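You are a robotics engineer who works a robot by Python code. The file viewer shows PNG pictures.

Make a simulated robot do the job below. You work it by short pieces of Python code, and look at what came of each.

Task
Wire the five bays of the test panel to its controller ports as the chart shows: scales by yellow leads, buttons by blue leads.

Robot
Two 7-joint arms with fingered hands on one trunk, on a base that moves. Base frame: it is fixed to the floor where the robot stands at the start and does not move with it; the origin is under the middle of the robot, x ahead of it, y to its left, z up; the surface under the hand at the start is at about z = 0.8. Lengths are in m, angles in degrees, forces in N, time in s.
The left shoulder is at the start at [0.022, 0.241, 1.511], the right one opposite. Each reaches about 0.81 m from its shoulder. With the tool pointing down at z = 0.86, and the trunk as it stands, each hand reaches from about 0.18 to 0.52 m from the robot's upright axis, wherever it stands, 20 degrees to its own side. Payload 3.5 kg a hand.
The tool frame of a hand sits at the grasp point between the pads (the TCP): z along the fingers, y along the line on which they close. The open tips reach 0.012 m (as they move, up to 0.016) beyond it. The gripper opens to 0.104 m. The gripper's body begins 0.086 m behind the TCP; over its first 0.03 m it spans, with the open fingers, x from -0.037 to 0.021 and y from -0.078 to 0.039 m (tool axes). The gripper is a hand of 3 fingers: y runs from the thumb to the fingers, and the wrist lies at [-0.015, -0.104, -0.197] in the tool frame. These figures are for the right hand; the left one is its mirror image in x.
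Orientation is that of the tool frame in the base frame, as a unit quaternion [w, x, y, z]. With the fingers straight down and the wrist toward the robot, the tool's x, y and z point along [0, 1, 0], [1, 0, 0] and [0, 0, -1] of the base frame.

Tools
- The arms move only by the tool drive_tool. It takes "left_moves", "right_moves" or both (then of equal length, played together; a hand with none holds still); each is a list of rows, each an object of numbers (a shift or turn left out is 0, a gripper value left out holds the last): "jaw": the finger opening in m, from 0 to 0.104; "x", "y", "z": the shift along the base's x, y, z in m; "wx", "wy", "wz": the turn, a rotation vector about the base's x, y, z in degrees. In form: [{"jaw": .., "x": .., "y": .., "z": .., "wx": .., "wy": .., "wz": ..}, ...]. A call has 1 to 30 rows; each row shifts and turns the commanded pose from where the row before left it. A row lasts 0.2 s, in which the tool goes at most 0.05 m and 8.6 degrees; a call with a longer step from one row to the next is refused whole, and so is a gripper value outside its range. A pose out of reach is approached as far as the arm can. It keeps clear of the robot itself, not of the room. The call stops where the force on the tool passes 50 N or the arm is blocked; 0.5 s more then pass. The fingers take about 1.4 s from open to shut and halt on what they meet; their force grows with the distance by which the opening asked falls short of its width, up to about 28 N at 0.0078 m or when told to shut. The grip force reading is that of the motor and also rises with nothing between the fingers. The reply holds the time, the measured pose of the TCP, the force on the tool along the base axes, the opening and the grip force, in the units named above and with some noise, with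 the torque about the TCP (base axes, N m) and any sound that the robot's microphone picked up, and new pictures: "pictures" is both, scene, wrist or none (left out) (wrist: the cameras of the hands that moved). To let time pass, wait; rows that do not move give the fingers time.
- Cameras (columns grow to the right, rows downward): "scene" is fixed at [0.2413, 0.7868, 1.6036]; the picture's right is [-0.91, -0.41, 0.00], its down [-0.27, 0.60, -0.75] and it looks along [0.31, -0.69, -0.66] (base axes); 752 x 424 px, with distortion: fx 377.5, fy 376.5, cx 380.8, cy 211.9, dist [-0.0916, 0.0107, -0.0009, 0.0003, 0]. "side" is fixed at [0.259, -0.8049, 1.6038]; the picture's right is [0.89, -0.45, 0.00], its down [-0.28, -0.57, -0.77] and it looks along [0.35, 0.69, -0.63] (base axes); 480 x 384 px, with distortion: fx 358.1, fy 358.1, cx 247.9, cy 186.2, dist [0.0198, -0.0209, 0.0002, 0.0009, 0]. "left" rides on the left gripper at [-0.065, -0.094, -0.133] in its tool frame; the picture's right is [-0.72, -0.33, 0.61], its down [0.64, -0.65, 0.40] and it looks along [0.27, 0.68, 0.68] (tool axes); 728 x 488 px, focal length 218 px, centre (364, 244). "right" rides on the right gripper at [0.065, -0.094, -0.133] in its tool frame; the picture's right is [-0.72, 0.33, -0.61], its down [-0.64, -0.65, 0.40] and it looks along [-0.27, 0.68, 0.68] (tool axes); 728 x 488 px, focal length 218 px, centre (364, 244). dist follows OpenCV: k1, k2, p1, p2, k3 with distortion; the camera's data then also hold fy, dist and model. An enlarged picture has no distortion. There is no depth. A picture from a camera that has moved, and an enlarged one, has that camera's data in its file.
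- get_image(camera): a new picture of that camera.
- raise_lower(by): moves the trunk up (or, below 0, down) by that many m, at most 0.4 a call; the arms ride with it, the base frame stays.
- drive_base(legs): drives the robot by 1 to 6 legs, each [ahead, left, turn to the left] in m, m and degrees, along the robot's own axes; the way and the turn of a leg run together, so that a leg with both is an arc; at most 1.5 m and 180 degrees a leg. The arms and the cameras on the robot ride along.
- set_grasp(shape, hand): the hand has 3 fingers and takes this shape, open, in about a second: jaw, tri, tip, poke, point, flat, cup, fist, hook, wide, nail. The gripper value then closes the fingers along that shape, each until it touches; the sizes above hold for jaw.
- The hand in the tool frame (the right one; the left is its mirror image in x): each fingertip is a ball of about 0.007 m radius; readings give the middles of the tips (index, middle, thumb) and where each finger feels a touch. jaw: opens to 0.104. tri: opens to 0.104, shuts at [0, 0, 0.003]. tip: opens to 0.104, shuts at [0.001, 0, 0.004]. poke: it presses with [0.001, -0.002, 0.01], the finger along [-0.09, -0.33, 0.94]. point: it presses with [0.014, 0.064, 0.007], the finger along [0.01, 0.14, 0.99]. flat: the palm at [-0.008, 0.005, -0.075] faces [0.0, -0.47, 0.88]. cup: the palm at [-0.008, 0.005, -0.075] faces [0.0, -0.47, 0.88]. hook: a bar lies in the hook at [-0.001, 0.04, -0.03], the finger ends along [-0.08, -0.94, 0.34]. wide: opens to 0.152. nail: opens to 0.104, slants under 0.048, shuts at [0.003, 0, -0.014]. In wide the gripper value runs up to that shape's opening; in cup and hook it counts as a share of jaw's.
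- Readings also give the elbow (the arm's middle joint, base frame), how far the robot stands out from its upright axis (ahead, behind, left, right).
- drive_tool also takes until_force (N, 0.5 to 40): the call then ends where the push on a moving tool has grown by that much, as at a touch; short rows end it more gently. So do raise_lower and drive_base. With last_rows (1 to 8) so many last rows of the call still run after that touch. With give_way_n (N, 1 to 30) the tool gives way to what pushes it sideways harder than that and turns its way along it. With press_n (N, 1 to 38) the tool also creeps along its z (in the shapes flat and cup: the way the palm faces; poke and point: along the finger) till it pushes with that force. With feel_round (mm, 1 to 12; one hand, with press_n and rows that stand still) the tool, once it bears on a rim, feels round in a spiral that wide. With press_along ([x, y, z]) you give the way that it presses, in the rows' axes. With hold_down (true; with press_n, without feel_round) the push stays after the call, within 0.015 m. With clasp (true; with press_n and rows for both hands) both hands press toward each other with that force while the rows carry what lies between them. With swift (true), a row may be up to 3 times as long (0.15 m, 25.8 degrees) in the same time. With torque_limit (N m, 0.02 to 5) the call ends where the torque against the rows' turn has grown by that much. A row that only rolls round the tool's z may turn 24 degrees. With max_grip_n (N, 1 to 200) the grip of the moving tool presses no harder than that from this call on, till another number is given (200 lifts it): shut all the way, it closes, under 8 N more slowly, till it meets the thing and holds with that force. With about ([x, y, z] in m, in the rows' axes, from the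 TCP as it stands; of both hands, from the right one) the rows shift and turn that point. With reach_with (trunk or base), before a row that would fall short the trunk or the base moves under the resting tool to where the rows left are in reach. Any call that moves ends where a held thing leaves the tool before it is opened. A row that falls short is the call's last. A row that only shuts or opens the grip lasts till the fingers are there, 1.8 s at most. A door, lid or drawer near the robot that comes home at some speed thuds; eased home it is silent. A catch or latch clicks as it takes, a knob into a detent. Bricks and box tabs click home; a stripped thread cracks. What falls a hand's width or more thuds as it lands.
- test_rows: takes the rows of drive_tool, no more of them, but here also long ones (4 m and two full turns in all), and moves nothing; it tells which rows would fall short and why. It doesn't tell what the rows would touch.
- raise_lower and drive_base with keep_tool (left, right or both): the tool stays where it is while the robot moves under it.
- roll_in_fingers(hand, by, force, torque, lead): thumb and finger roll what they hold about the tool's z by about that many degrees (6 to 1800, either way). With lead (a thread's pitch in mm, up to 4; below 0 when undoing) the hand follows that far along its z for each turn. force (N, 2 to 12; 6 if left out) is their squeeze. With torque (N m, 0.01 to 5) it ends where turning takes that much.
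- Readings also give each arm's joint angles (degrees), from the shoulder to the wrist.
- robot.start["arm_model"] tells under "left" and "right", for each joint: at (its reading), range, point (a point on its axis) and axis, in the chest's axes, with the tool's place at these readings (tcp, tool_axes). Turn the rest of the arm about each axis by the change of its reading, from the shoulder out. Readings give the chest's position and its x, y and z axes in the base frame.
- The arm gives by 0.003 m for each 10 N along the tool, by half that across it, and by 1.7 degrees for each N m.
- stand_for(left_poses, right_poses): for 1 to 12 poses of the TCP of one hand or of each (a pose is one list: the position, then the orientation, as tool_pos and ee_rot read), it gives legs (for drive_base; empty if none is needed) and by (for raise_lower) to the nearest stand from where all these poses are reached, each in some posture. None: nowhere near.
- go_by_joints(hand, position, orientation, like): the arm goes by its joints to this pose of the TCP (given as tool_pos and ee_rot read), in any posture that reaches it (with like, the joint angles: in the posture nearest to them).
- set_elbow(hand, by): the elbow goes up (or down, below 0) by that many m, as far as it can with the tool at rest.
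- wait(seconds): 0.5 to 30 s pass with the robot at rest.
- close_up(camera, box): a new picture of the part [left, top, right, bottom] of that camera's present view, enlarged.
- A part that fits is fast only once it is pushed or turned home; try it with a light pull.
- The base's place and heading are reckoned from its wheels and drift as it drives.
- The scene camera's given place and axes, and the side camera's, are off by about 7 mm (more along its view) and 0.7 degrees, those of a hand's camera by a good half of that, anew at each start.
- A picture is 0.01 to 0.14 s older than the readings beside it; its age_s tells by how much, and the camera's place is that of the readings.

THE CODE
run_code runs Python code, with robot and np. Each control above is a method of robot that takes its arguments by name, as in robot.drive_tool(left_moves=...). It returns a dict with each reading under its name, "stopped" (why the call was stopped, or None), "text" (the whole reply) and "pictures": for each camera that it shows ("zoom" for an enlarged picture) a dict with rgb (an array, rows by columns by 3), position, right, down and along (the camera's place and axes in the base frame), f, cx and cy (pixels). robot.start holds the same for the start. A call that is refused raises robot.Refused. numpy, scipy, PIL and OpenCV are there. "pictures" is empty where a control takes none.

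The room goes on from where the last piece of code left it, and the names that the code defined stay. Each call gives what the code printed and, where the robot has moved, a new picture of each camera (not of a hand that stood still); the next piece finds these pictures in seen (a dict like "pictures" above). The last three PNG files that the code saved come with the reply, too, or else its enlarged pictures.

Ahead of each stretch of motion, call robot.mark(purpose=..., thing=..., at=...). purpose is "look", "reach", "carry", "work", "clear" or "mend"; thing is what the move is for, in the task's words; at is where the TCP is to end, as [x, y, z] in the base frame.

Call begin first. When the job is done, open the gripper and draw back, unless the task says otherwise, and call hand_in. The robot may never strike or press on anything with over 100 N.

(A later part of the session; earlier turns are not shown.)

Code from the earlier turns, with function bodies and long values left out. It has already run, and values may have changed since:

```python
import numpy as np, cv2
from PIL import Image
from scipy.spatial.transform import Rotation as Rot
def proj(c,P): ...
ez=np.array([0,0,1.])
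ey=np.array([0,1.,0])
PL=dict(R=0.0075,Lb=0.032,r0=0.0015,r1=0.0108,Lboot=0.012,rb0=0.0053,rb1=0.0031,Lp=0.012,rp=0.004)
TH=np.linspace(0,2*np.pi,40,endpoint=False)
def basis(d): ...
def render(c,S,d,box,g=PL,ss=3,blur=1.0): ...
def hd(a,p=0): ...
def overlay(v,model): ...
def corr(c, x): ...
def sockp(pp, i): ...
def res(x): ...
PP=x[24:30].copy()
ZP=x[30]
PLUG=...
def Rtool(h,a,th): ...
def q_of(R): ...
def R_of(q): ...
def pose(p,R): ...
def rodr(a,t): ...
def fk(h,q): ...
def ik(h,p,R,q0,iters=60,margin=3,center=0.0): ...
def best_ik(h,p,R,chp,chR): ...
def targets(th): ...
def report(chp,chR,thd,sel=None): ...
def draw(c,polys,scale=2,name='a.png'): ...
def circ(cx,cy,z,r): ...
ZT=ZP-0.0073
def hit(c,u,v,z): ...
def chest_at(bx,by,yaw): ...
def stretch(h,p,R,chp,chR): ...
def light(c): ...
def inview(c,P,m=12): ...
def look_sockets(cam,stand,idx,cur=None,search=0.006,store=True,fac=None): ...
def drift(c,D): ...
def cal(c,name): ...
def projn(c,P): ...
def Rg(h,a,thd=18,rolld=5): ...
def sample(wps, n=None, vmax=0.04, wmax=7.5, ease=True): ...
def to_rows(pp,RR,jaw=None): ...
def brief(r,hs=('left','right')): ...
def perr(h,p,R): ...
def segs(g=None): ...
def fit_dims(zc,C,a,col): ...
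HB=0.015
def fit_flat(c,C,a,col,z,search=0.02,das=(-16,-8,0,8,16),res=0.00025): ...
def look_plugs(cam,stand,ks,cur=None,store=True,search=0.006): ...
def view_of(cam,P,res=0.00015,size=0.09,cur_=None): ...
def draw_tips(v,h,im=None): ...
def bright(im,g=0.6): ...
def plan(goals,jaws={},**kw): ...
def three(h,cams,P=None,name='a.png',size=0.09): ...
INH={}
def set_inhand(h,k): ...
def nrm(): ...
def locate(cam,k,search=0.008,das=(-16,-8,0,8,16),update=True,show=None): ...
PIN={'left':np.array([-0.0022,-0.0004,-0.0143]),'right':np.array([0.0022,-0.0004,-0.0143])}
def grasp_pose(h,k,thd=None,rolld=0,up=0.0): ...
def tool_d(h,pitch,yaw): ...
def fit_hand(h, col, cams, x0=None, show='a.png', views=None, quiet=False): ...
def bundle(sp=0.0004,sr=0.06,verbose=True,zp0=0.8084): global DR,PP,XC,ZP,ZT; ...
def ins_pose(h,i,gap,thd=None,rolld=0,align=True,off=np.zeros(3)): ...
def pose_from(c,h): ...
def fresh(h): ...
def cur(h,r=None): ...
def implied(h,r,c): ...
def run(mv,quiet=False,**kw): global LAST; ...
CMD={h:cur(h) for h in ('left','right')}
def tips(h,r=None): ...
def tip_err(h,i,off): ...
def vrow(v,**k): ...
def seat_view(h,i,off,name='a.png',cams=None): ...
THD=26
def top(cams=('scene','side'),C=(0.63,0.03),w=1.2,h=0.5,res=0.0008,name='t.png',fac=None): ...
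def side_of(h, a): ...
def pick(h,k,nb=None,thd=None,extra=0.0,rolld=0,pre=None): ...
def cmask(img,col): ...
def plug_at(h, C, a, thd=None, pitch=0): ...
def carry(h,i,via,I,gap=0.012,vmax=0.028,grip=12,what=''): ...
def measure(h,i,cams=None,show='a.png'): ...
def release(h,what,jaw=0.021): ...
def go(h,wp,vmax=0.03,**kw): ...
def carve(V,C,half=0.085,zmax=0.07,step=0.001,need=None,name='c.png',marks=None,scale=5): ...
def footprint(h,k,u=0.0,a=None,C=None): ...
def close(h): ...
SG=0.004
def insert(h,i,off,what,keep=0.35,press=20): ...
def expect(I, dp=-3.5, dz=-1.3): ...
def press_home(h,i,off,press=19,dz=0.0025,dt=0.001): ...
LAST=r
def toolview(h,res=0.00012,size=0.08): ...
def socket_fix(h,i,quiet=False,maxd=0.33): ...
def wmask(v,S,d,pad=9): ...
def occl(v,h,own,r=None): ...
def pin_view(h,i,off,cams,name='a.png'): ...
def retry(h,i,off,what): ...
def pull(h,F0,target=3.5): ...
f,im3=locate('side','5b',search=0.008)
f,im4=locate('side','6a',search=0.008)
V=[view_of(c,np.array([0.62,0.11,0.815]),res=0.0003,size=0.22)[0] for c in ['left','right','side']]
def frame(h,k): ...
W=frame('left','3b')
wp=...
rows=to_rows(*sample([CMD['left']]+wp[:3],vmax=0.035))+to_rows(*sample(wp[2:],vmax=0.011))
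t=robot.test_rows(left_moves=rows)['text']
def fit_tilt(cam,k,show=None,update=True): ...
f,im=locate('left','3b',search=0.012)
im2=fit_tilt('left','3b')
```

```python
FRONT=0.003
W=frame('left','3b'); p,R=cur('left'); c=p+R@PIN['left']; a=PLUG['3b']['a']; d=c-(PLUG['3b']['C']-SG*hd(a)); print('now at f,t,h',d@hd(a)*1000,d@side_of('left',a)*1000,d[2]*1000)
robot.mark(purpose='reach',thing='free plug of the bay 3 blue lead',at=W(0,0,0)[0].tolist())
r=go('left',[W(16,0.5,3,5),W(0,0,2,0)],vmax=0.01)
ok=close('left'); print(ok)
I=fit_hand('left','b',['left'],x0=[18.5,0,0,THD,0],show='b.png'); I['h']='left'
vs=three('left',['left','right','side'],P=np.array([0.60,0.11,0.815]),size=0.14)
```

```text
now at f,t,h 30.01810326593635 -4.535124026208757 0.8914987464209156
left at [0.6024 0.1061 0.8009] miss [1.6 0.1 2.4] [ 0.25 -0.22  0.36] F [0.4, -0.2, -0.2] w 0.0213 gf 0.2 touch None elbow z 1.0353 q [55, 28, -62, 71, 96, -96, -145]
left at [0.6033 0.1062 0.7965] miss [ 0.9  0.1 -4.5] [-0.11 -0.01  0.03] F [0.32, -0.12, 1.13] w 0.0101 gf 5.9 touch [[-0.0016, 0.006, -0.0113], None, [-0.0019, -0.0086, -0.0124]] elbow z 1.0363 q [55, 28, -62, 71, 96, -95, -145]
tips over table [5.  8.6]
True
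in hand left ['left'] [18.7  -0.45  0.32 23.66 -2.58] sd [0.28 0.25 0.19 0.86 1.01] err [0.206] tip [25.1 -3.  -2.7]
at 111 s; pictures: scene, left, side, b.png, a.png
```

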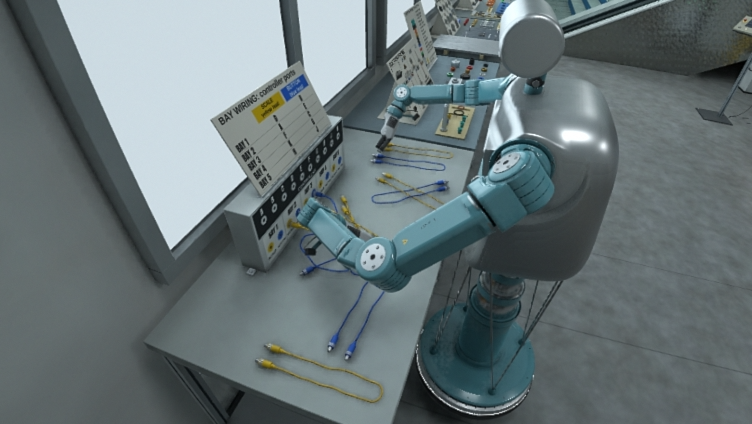

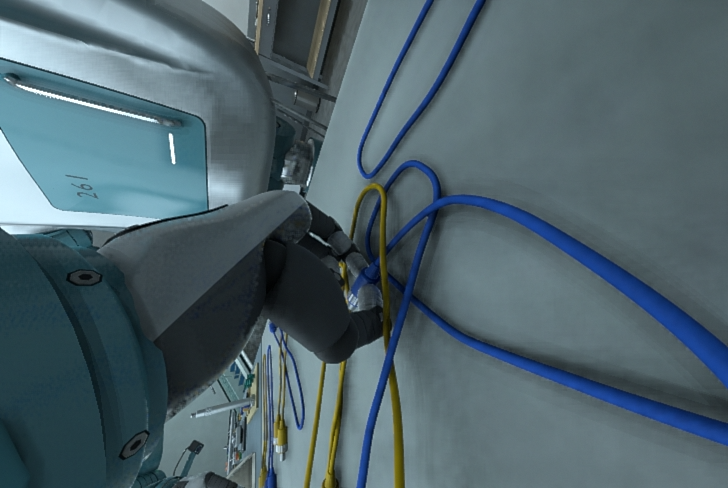

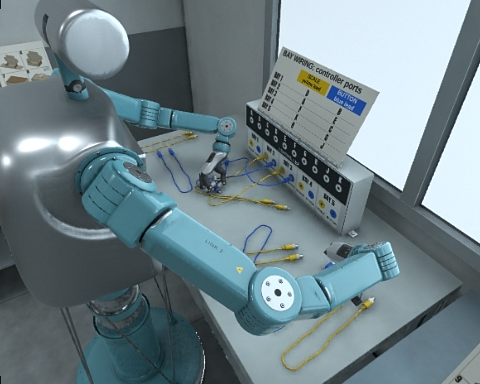

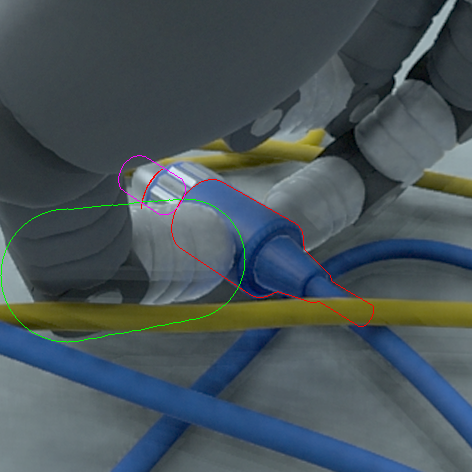

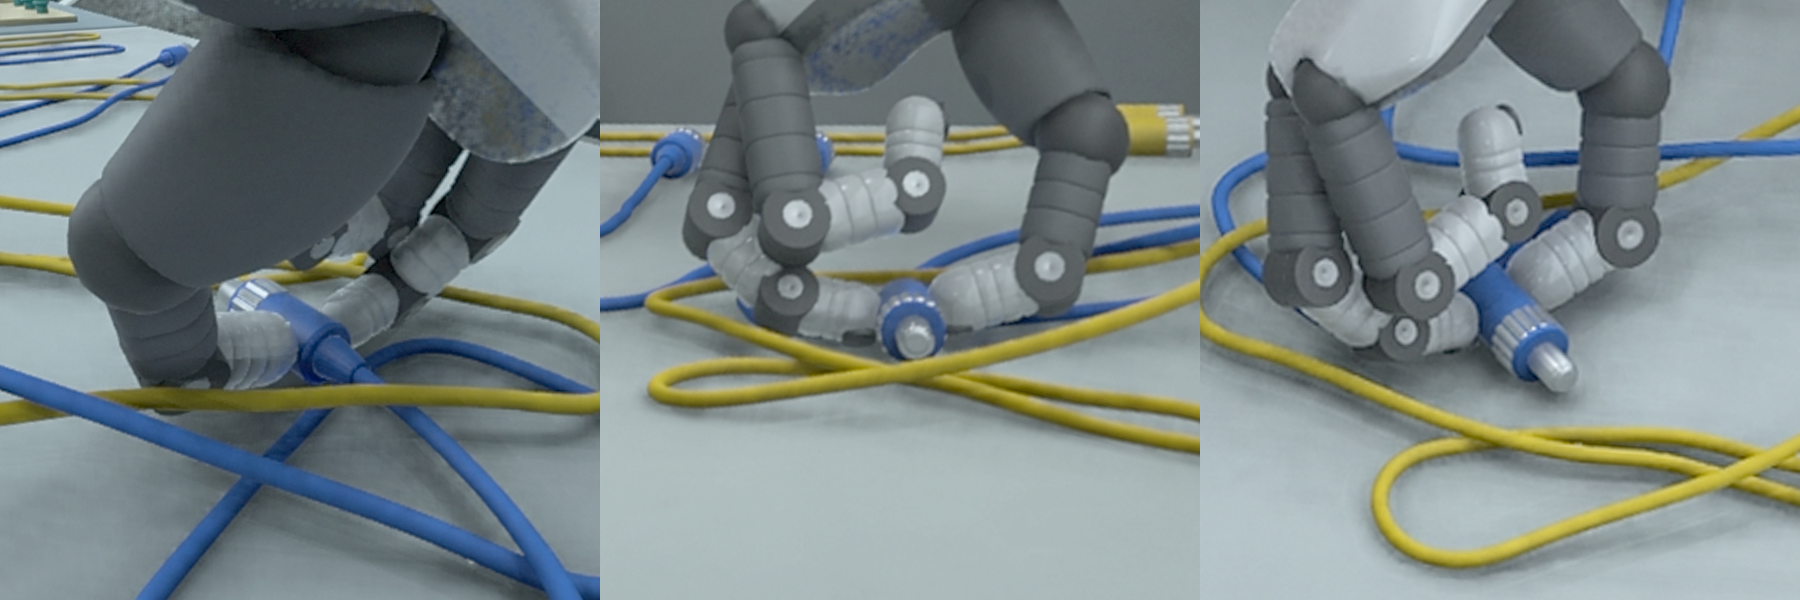

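```python
via=[plug_at('left',[0.607,0.09,0.826],np.radians(-76)),plug_at('left',[0.63,0.065,0.87],np.radians(-58)),plug_at('left',[0.68,0.08,0.925],np.radians(-28)),plug_at('left',[0.735,0.125,0.957],np.radians(-2))]
r=carry('left',2,via,expect(I,dp=-4),what='blue lead of bay 3 to port C',grip=14)
if r: off=measure('left',2)
top(C=(0.63,0.1),w=0.8,res=0.0006)
```

```text
left at [0.7836 0.1464 0.9469] miss [-1.   3.2 -2. ] [-0.26  0.15 -0.2 ] F [0.1, -0.1, -0.4] w 0.0074 gf 7.3 touch [[-0.001, 0.0058, -0.0101], None, [-0.0021, -0.0084, -0.0119]] elbow z 1.0876 q [66, 30, -48, 73, 84, -71, -71]
in hand left ['left'] [19.77 -0.25 -1.35 17.18  1.32] sd [0.24 0.23 0.25 0.79 0.76] err [0.14] tip [26.8 -0.4 -3.9]
rings [('A', 17), ('B', 48), ('y1', 48), ('b1', 48), ('y2', 37), ('b2', 37), ('y3', 21)] -> socket offset [0.23 1.42 0.37] median 0.09
{'gap': np.float64(12.5), 'left': np.float64(-0.7), 'up': np.float64(-1.5), 'yaw': np.float64(-4.1), 'pitch': np.float64(2.3)}
at 114 s; pictures: scene, left, side, a.png, t.png
```

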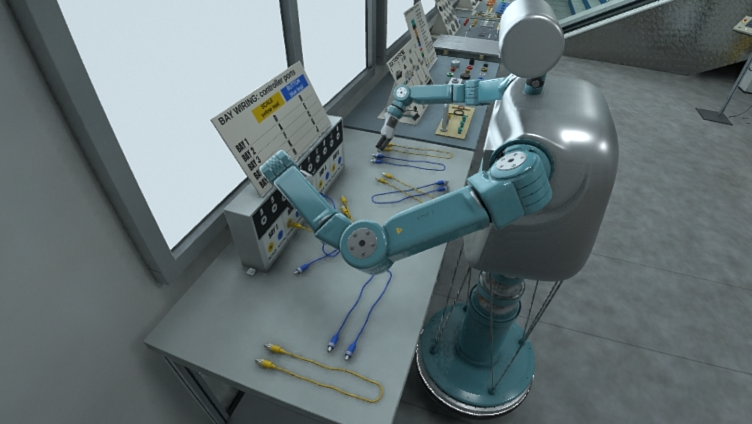

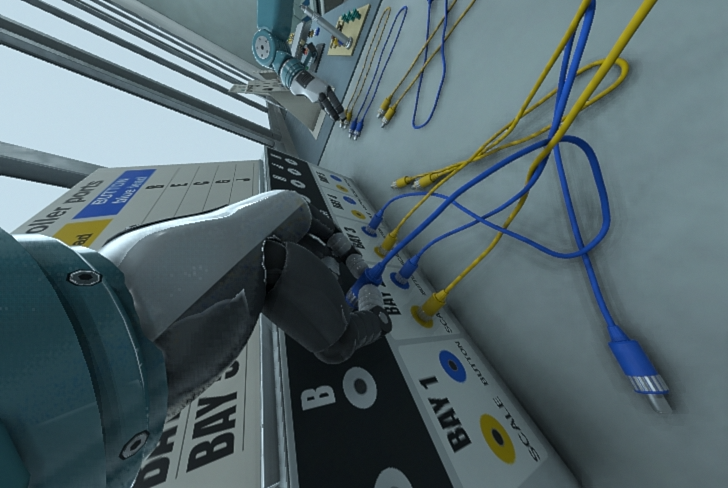

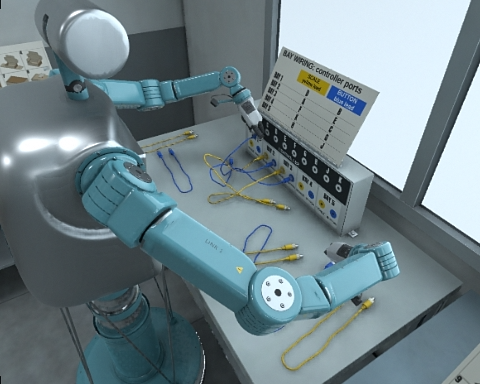

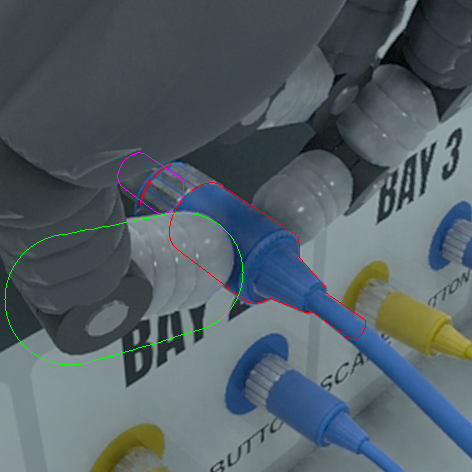

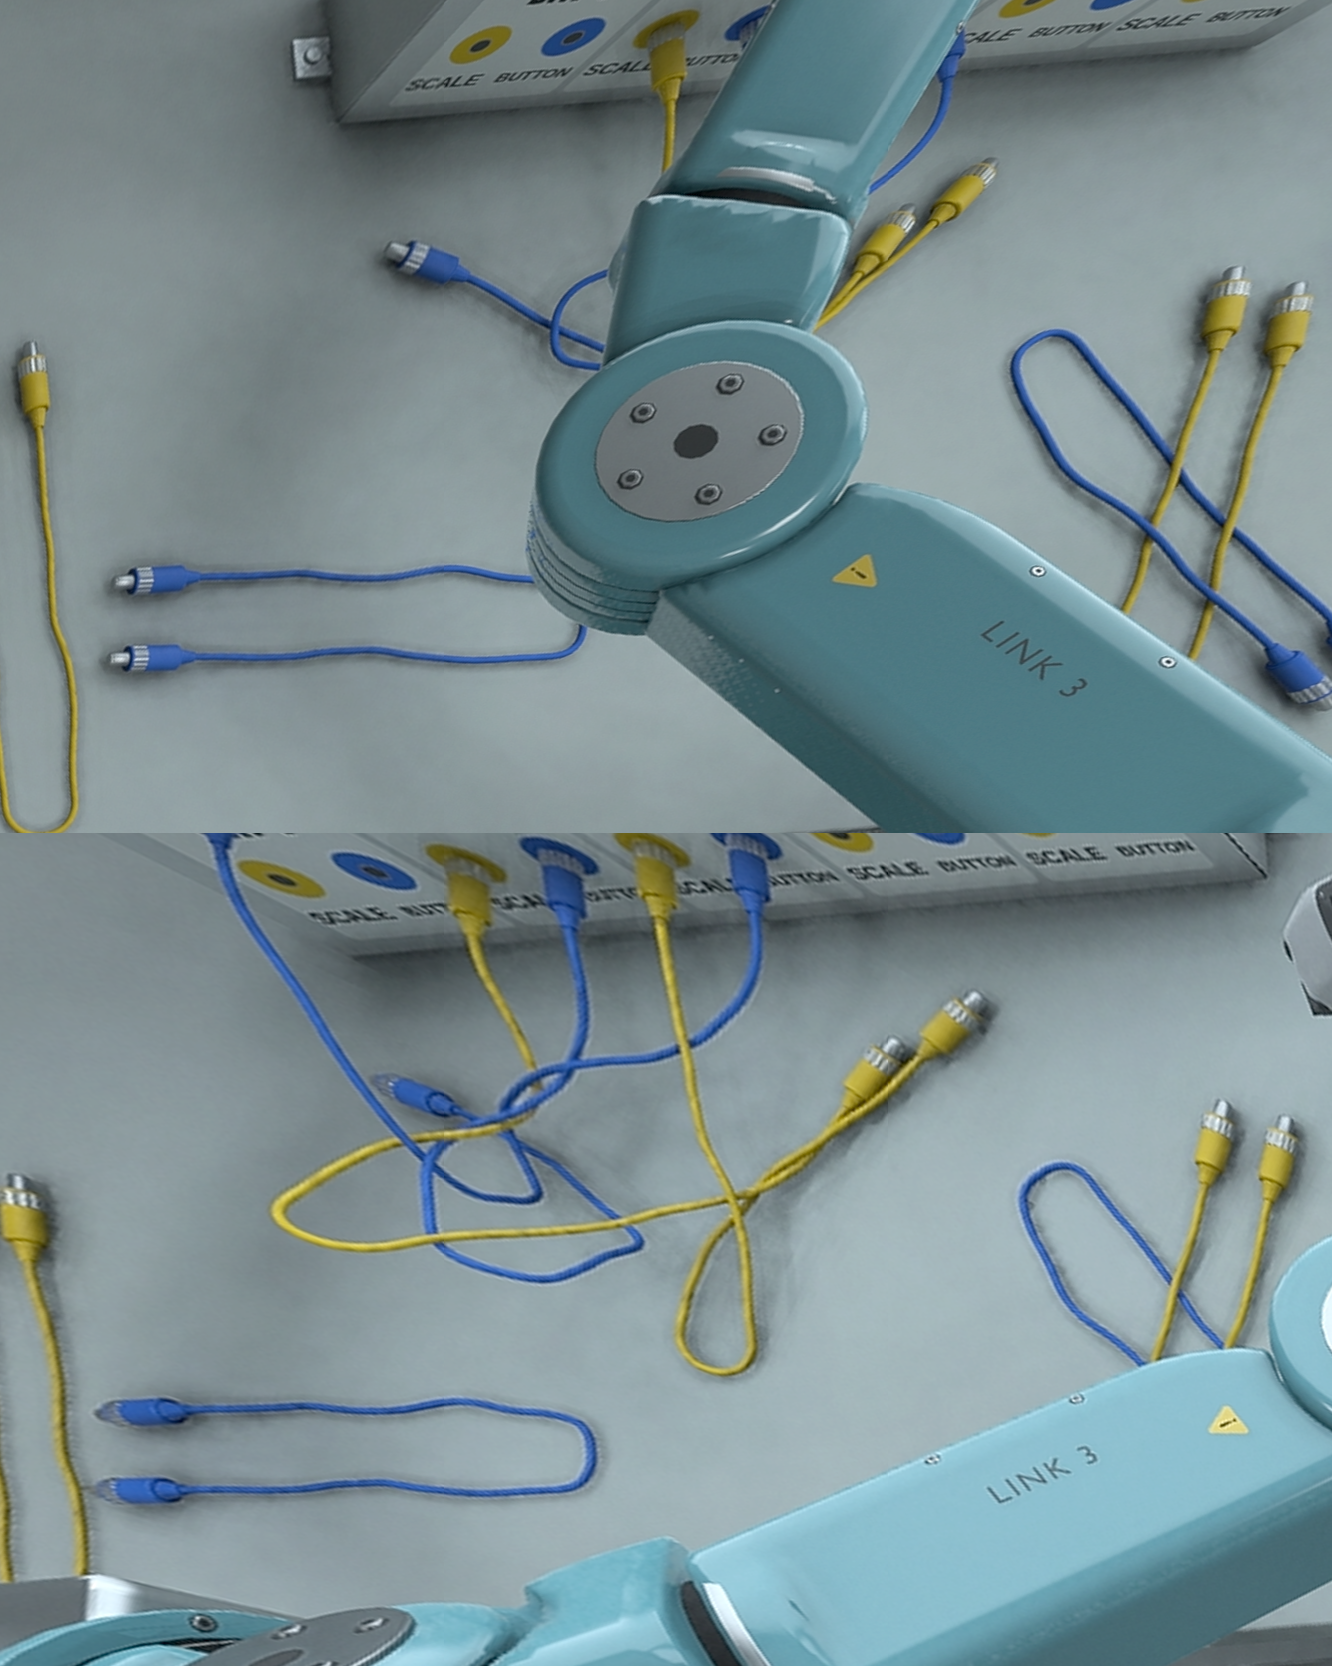

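```python
def fit_hand(h,col,cams,x0=None,show='a.png',views=None,quiet=False,res=0.00013):
    p,R=cur(h); t=np.array(LAST[h+'_fingertips']); c0=(t[0]+t[2])/2; c0=np.array([PIN[h][0],c0[1]+0.0004,PIN[h][2]])
    V=views or [view_of(c,p+R@c0,res=res,size=0.075)[0] for c in cams]; n=V[0]['rgb'].shape[0]
    M0=[cmask(v['rgb'],col) for v in V]; M=[cv2.GaussianBlur(m,(0,0),1.6) for m in M0]
    oc='y' if col=='b' else 'b'
    O=[(occl(v,h,c==h)&~(cv2.erode((m>0.7).astype(np.uint8),np.ones((9,9)))>0))|(cv2.dilate((cmask(v['rgb'],oc)>0.7).astype(np.uint8),np.ones((5,5)))>0) for v,c,m in zip(V,cams,M0)]
    def geo(x):
        d=tool_d(h,np.radians(x[3]),np.radians(x[4])); up=np.cross(d,[0,1,0]); up*=-np.sign(up[2])/np.linalg.norm(up)
        return c0+d*x[0]*0.001+np.array([0,x[1]*0.001,0])+up*x[2]*0.001,d
    shf=lambda x,i:0 if i==0 else (V[i]['right']*x[3+2*i]+V[i]['down']*x[4+2*i])*0.001
    def mdl(x,i,blur=2.0):
        S,d=geo(x); return render(V[i],p+R@S+shf(x,i),R@d,(0,0,n,n),ss=2,blur=blur)
    npar=5+2*(len(V)-1); xp=np.r_[18,0,0,THD-4,-2,np.zeros(npar-5)]; sg=np.r_[10,0.3,3,15,5,np.ones(npar-5)*0.8]
    x=xp.copy()
    if x0 is not None: x[:5]=x0
    st_=np.r_[0.15,0.15,0.15,0.5,0.5,np.ones(npar-5)*0.15]
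    for it in range(22):
        bl=8 if it<5 else (4 if it<11 else 2.0); Js=[];rs=[]; errs=[]
        for i in range(len(V)):
            S,d=geo(x); W=wmask(V[i],p+R@S+shf(x,i),R@d)&~O[i]; Mi=cv2.GaussianBlur(M0[i],(0,0),bl)
            r=(mdl(x,i,bl)-Mi)[W]; J=np.zeros((len(r),npar))
            for j in list(range(5))+([] if i==0 else [3+2*i,4+2*i]):
                e=np.zeros(npar); e[j]=st_[j]; J[:,j]=(mdl(x+e,i,bl)-mdl(x-e,i,bl))[W]/(2*st_[j])
            w=1/np.sqrt(1+(r/0.35)**2)/(1.5 if i==0 else 2.5); Js.append(J*w[:,None]); rs.append(r*w); errs.append(round(float(np.sqrt(np.mean(r**2))),3) if len(r) else None)
        J=np.vstack(Js+[np.diag(1/sg)]); r=np.concatenate(rs+[(x-xp)/sg]); dx=-np.linalg.lstsq(J,r,rcond=None)[0]; x+=dx
        if it>12 and abs(dx).max()<0.03: break
    S,d=geo(x); sd=np.sqrt(np.diag(np.linalg.inv(J.T@J)))
    if not quiet: print('in hand',h,cams,np.round(x,1).tolist(),'err',errs,'tip',np.round((S+PL['Lp']*d)*1000,1))
    ims=[]
    for i,v in enumerate(V):
        im=overlay(dict(rgb=bright(v['rgb'])),mdl(x,i,0.8))
        a,b=basis(R@d); ci=np.outer(np.cos(TH),a)+np.outer(np.sin(TH),b)
        pts=np.vstack([proj(v,p+R@(S+s_*d)+shf(x,i)+r_*ci) for s_,r_ in ((0,0.004),(PL['Lp']-0.0015,0.004),(PL['Lp'],0.0028))]); cv2.polylines(im,[cv2.convexHull(np.round(pts-0.5).astype(np.int32))],True,(255,0,255),1)
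        ims.append(im)
    if show: Image.fromarray(np.hstack(ims)).save(show)
    return dict(S=S,d=d,x=x[:5].copy(),col=col,V=V,ims=ims,errs=errs,sh=x[5:],h=h)
FRONT=-0.002
I1=fit_hand('left','b',['left'],x0=INH['left']['x'],show=None); I2=fit_hand('left','b',['left','right'],x0=I1['x'],show=None); I3=fit_hand('left','b',['left','side'],x0=I1['x'],show=None)
Image.fromarray(np.hstack(I1['ims']+I2['ims'][1:]+I3['ims'][1:])).save('a.png')
```

```text
in hand left ['left'] [20.0, -0.1, -1.5, 13.9, -1.8] err [0.162] tip [27.5 -2.  -5.3]
in hand left ['left', 'right'] [19.8, -0.4, -1.3, 16.6, 0.4, -0.1, -0.6] err [0.166, 0.094] tip [26.9 -1.  -4.3]
in hand left ['left', 'side'] [19.9, -0.2, -1.4, 15.6, -0.3, 0.2, 0.8] err [0.163, 0.098] tip [27.2 -1.2 -4.6]
at 114 s; pictures: a.png
```

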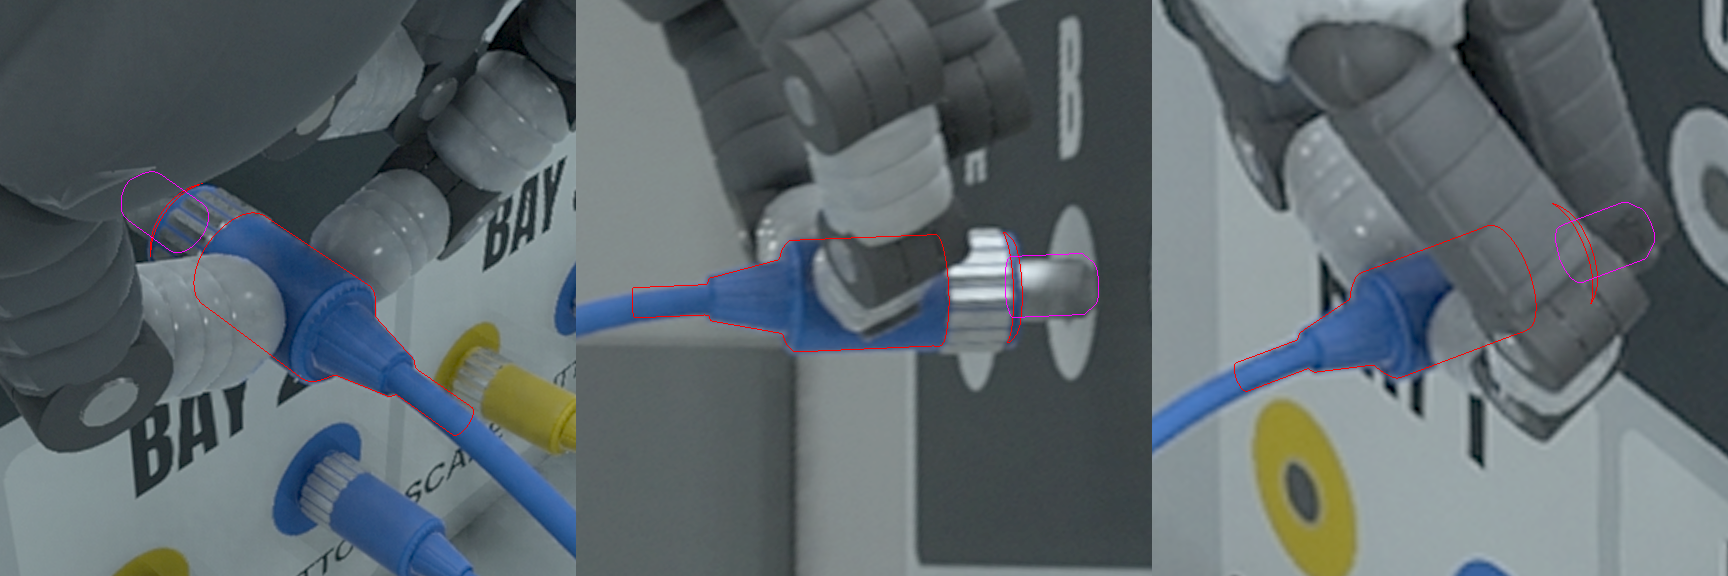

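```python
def measure(h,i,cams=None,show='a.png',front=None):
    global FRONT
    FRONT=front if front is not None else (-0.002 if i<10 else 0.003)
    I=fit_hand(h,INH[h]['col'],cams or [h],x0=INH[h]['x'],show=show); INH[h]=I
    off=socket_fix(h,i); print({k:float(v) for k,v in tip_err(h,i,off).items()}); return off
def lineup(h,i,off,what,gap=0.005,keep=0.3,yawf=1.0):
    n=nrm(); I=INH[h]; p,R=CMD[h]
    d=R@I['d']; w=np.cross(d,n); l=np.cross(ez,n); wl=w@l
    if wl>0: w=w-l*min(keep*wl,np.radians(1.5))
    w[2]*=yawf
    R2=Rot.from_rotvec(w).as_matrix()@R; tip=I['S']+PL['Lp']*I['d']; S=sockp(PP,i)+off
    g=(S-gap*n-R2@tip,R2)
    robot.mark(purpose='work',thing=what,at=(g[0]+(gap+0.011)*n).tolist())
    return run({h+'_moves':to_rows(*sample([(p,R),g],vmax=0.005,wmax=3,ease=False))},quiet=True,max_grip_n=16)
def push(h,i,off,**kw):
    n=nrm(); l=np.cross(ez,n); e=tip_err(h,i,off); c=(-e['left']*l-e['up']*ez)*0.001; gap=e['gap']*0.001
    rows=[vrow(c+max(0,gap-0.004)*n)]+[vrow(0.002*n)]*8
    r=run({h+'_moves':rows},until_force=6,max_grip_n=16); e=tip_err(h,i,off); print({k:float(v) for k,v in e.items()})
    if e['gap']>-4.0: print('NOT IN THE HOLE'); return False
    return press_home(h,i,off,**kw)
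INH['left']=I2; off=socket_fix('left',2); print(tip_err('left',2,off))
lineup('left',2,off,'push the blue plug of bay 3 into port C')
off=measure('left',2,['left','right'],show='b.png')
ok=push('left',2,off); print(ok)
seat_view('left',2,socket_fix('left',2),cams=['left','right'])
```

```text
rings [('A', 17), ('B', 48), ('y1', 48), ('b1', 48), ('y2', 37), ('b2', 37), ('y3', 21)] -> socket offset [0.23 1.42 0.37] median 0.09
{'gap': np.float64(12.4), 'left': np.float64(-0.1), 'up': np.float64(-1.2), 'yaw': np.float64(-3.2), 'pitch': np.float64(2.9)}
in hand left ['left', 'right'] [19.5, -0.4, -1.1, 16.6, 0.8, -0.4, 0.4] err [0.169, 0.068] tip [26.7 -1.2 -4.6]
rings [('A', 18), ('B', 48), ('F', 19), ('y1', 48), ('b1', 48), ('y2', 37), ('b2', 37), ('y3', 23)] -> socket offset [ 0.59 -0.69  0.95] median 0.08
{'gap': 5.8, 'left': 0.2, 'up': 0.4, 'yaw': -0.2, 'pitch': 1.1}
left at [0.8009 0.1467 0.9486] miss [-7.5  1.7 -0.6] [ 0.07 -0.11 -0.04] F [-1.1, -0.8, -0.8] w 0.0073 gf 15.9 touch [[0.0, 0.0054, -0.0087], None, [-0.0012, -0.0087, -0.0098]] elbow z 1.0992 q [69, 27, -49, 66, 83, -71, -70]
  > stopped in row 9 (left hand): the force on the tool changed by as much as was asked; the commanded pose now lies on the row's line, as far along as the tool got
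{'gap': -4.7, 'left': 2.3, 'up': -0.5, 'yaw': -0.2, 'pitch': 1.2}
left at [0.8102 0.1458 0.9505] miss [ 9.4 -1.8 -0.6] [-0.17  0.39 -0.27] F [-11.11, -2.72, -2.98] w 0.0064 gf 24.0 touch [[0.0003, 0.0051, -0.008], None, [-0.0022, -0.0086, -0.0088]] elbow z 1.1039 q [71, 25, -49, 61, 83, -72, -73]
  > heard: snap
[-14.4, -2.8, -4.1] [0.03, -0.12, -0.07] {'gap': np.float64(-13.9), 'left': np.float64(0.6), 'up': np.float64(1.2), 'yaw': np.float64(-0.5), 'pitch': np.float64(0.8)}
pull 5.2 w 0.006
True
rings [('A', 23), ('B', 48), ('E', 16), ('F', 47), ('y1', 48), ('b1', 48), ('y2', 37), ('b2', 36), ('y3', 29)] -> socket offset [ 0.44  0.57 -0.43] median 0.1
at 120 s; pictures: scene, left, side, b.png, a.png
```

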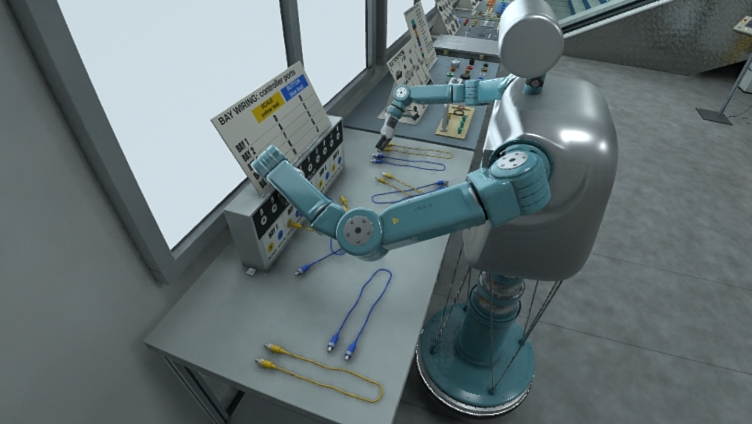

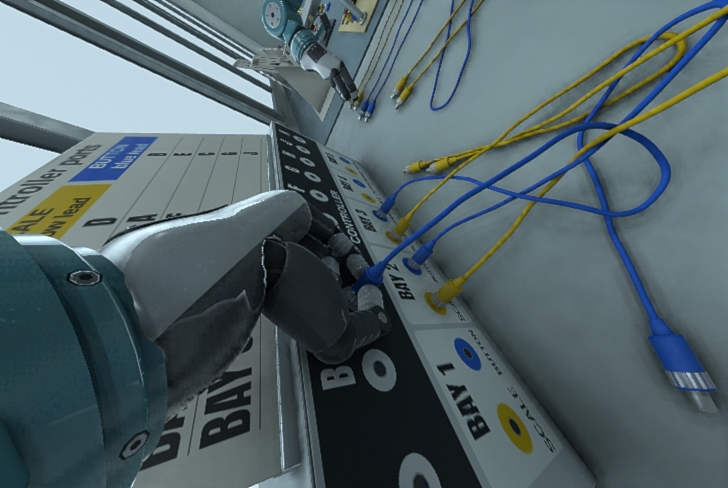

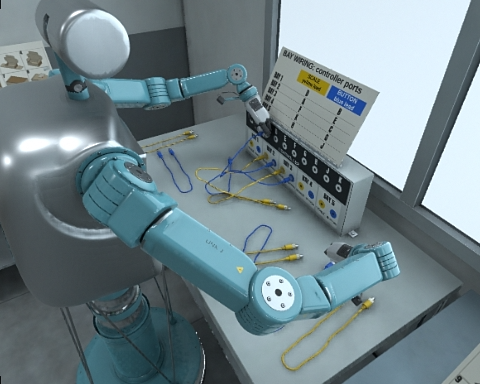

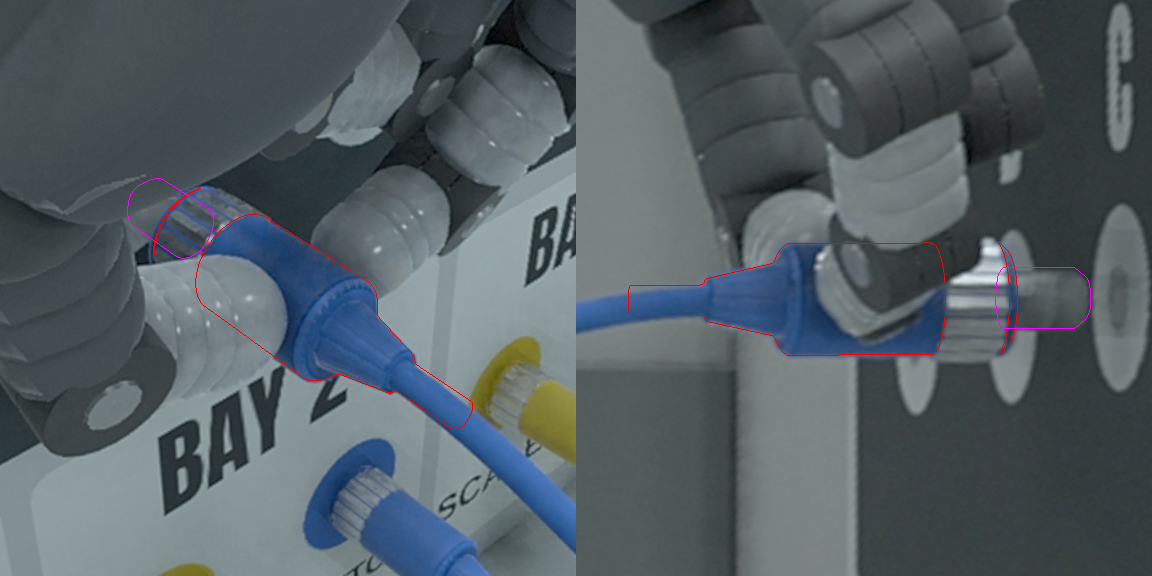

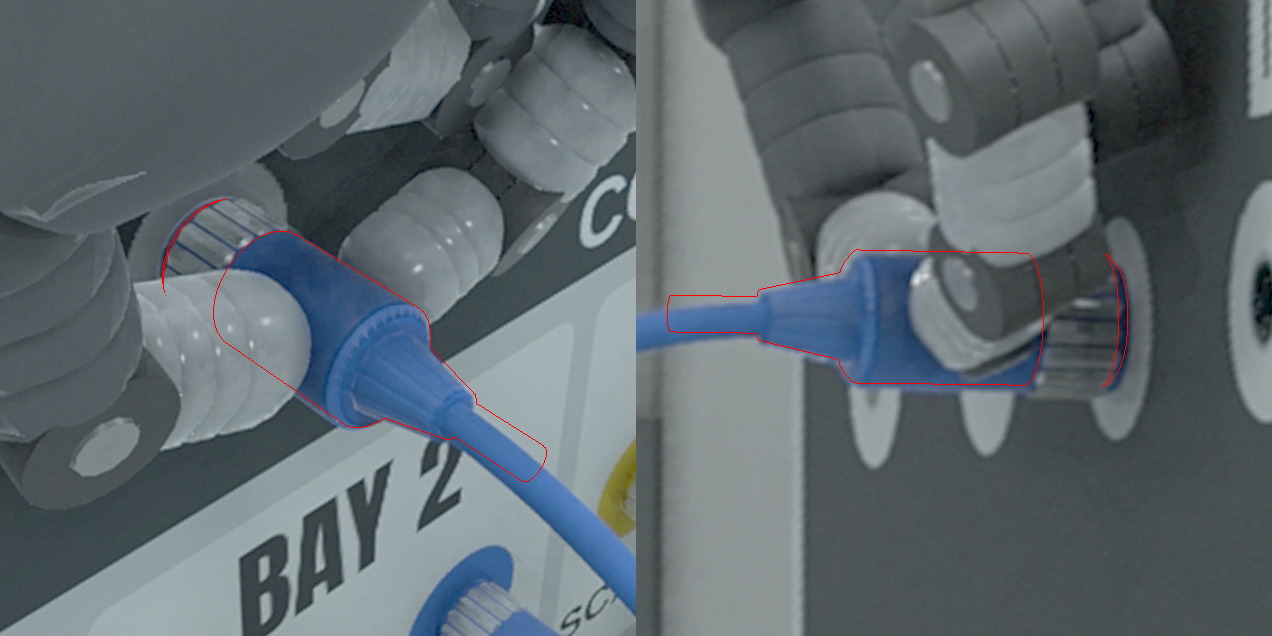

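```python
FRONT=-0.001
PLUG['2b']['C'][:2]=[0.72,0.245]; PLUG['2b']['a']=np.radians(65)
f,im0=locate('scene','2b',search=0.015)
wp=release('left','blue plug in port C',jaw=0.022)
g=grasp_pose('left','2b',up=0.045)
robot.mark(purpose='reach',thing='free plug of the bay 2 blue lead',at=grasp_pose('left','2b')[0].tolist())
p,R=wp[0]
r=go('left',[wp[0],(p-0.02*nrm()+0.018*ez+0.015*ey,R),plug_at('left',[0.745,0.245,0.965],np.radians(25)),plug_at('left',[0.725,0.26,0.90],np.radians(52)),g])
f,im=locate('left','2b')
vs=three('left',['left','right','side'],P=PLUG['2b']['C']+0.02*ez,size=0.22)
Image.fromarray(np.hstack([im0,im])).save('b.png')
```

```text
2b scene C [0.7164 0.2472 0.8084] moved [-3.6  2.2] a 68.6 err 0.07
left at [0.7153 0.249  0.8405] miss [-3. -2. -1.] [ 0.07 -0.21  0.4 ] F [-0.6, 0.5, 0.2] w 0.022 gf 0.1 touch None elbow z 1.0041 q [36, 40, -44, 105, 15, -68, 13]
2b left C [0.7146 0.2473 0.8084] moved [-1.7  0.1] a 69.0 err 0.08
at 125 s; pictures: scene, left, side, a.png, b.png
```

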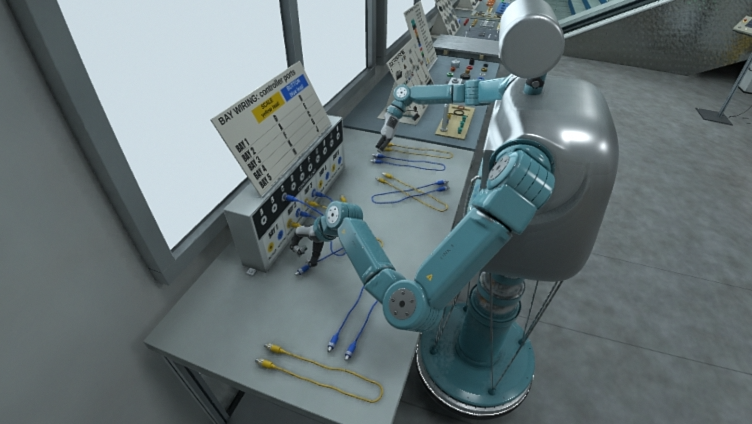

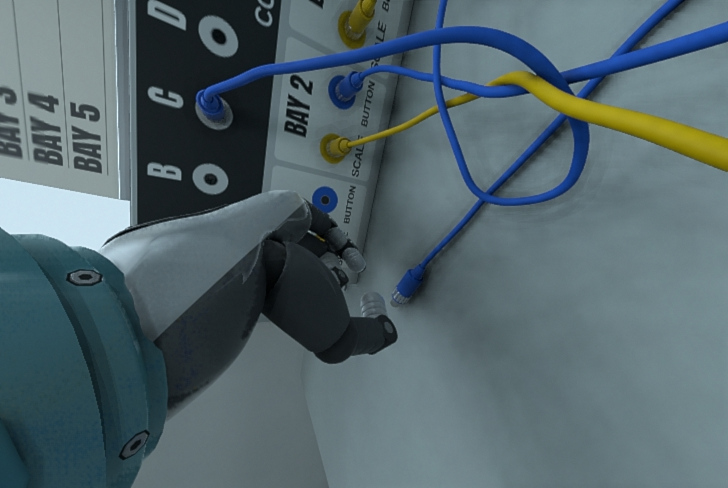

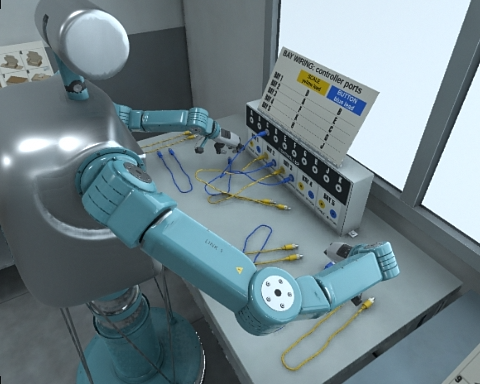

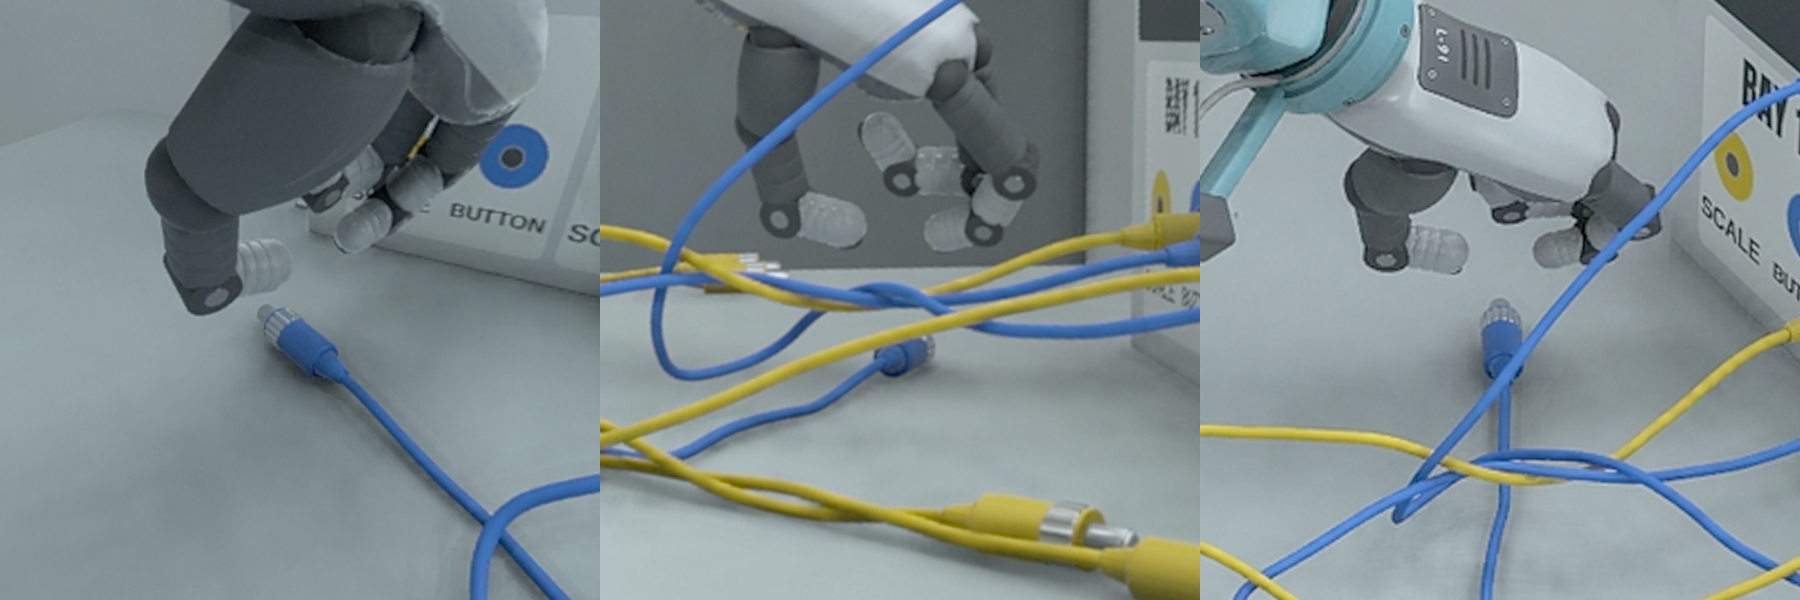

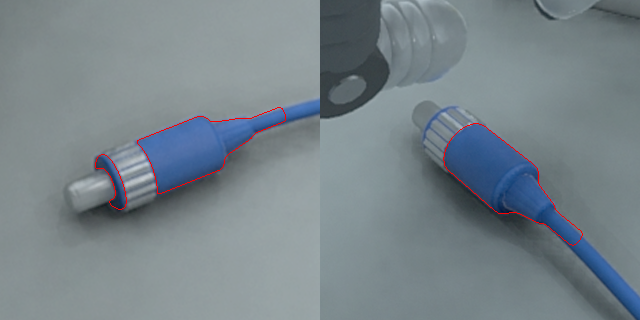

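```python
import inspect
top(C=(0.66,0.2),w=0.5,res=0.0005)
r=robot.get_image(camera='scene'); Image.fromarray(r['pictures']['scene']['rgb']).resize((1504,848),Image.LANCZOS).save('s.png')
r=robot.get_image(camera='left'); Image.fromarray(r['pictures']['left']['rgb']).resize((1456,976),Image.LANCZOS).save('l.png')
print({k:(np.round(v['C'],3).tolist(),round(np.degrees(v['a']))) for k,v in PLUG.items()}); print(CMD)
```

```text
{'1a': ([0.642, 0.52, 0.808], 6), '1b': ([0.647, 0.481, 0.808], 7), '2a': ([0.662, 0.27, 0.808], 22), '2b': ([0.715, 0.247, 0.808], 69), '3a': ([0.669, 0.155, 0.808], -60), '3b': ([0.6, 0.11, 0.808], -78), '4a': ([0.532, 0.41, 0.808], 92), '4b': ([0.486, 0.41, 0.808], 94), '5a': ([0.67, 0.02, 0.808], 8), '5b': ([0.74, -0.043, 0.808], -26), '6a': ([0.765, -0.075, 0.808], -38), '6b': ([0.715, -0.091, 0.808], 0), '7a': ([0.692, -0.232, 0.808], -13), '7b': ([0.682, -0.269, 0.808], -13), '8a': ([0.473, -0.276, 0.808], -136), '8b': ([0.488, -0.313, 0.808], -139), '9a': ([0.757, -0.339, 0.808], 13), '9b': ([0.766, -0.378, 0.808], 14), '10a': ([0.76, -0.438, 0.808], 12), '10b': ([0.769, -0.478, 0.808], 12)}
{'left': (array([0.71526273, 0.24898438, 0.84051365]), array([[ 0.3199479 ,  0.93381794,  0.16005435],
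       [ 0.83877746, -0.35773663,  0.41045935],
       [ 0.4405516 ,  0.00292438, -0.89772252]])), 'right': (array([ 0.76912686, -0.37910384,  0.83666136]), array([[-0.87249198, -0.23001847,  0.43110237],
       [-0.20395273,  0.97317356,  0.10647303],
       [-0.44402819,  0.00497236, -0.89599902]]))}
at 125 s; pictures: t.png, s.png, l.png
```

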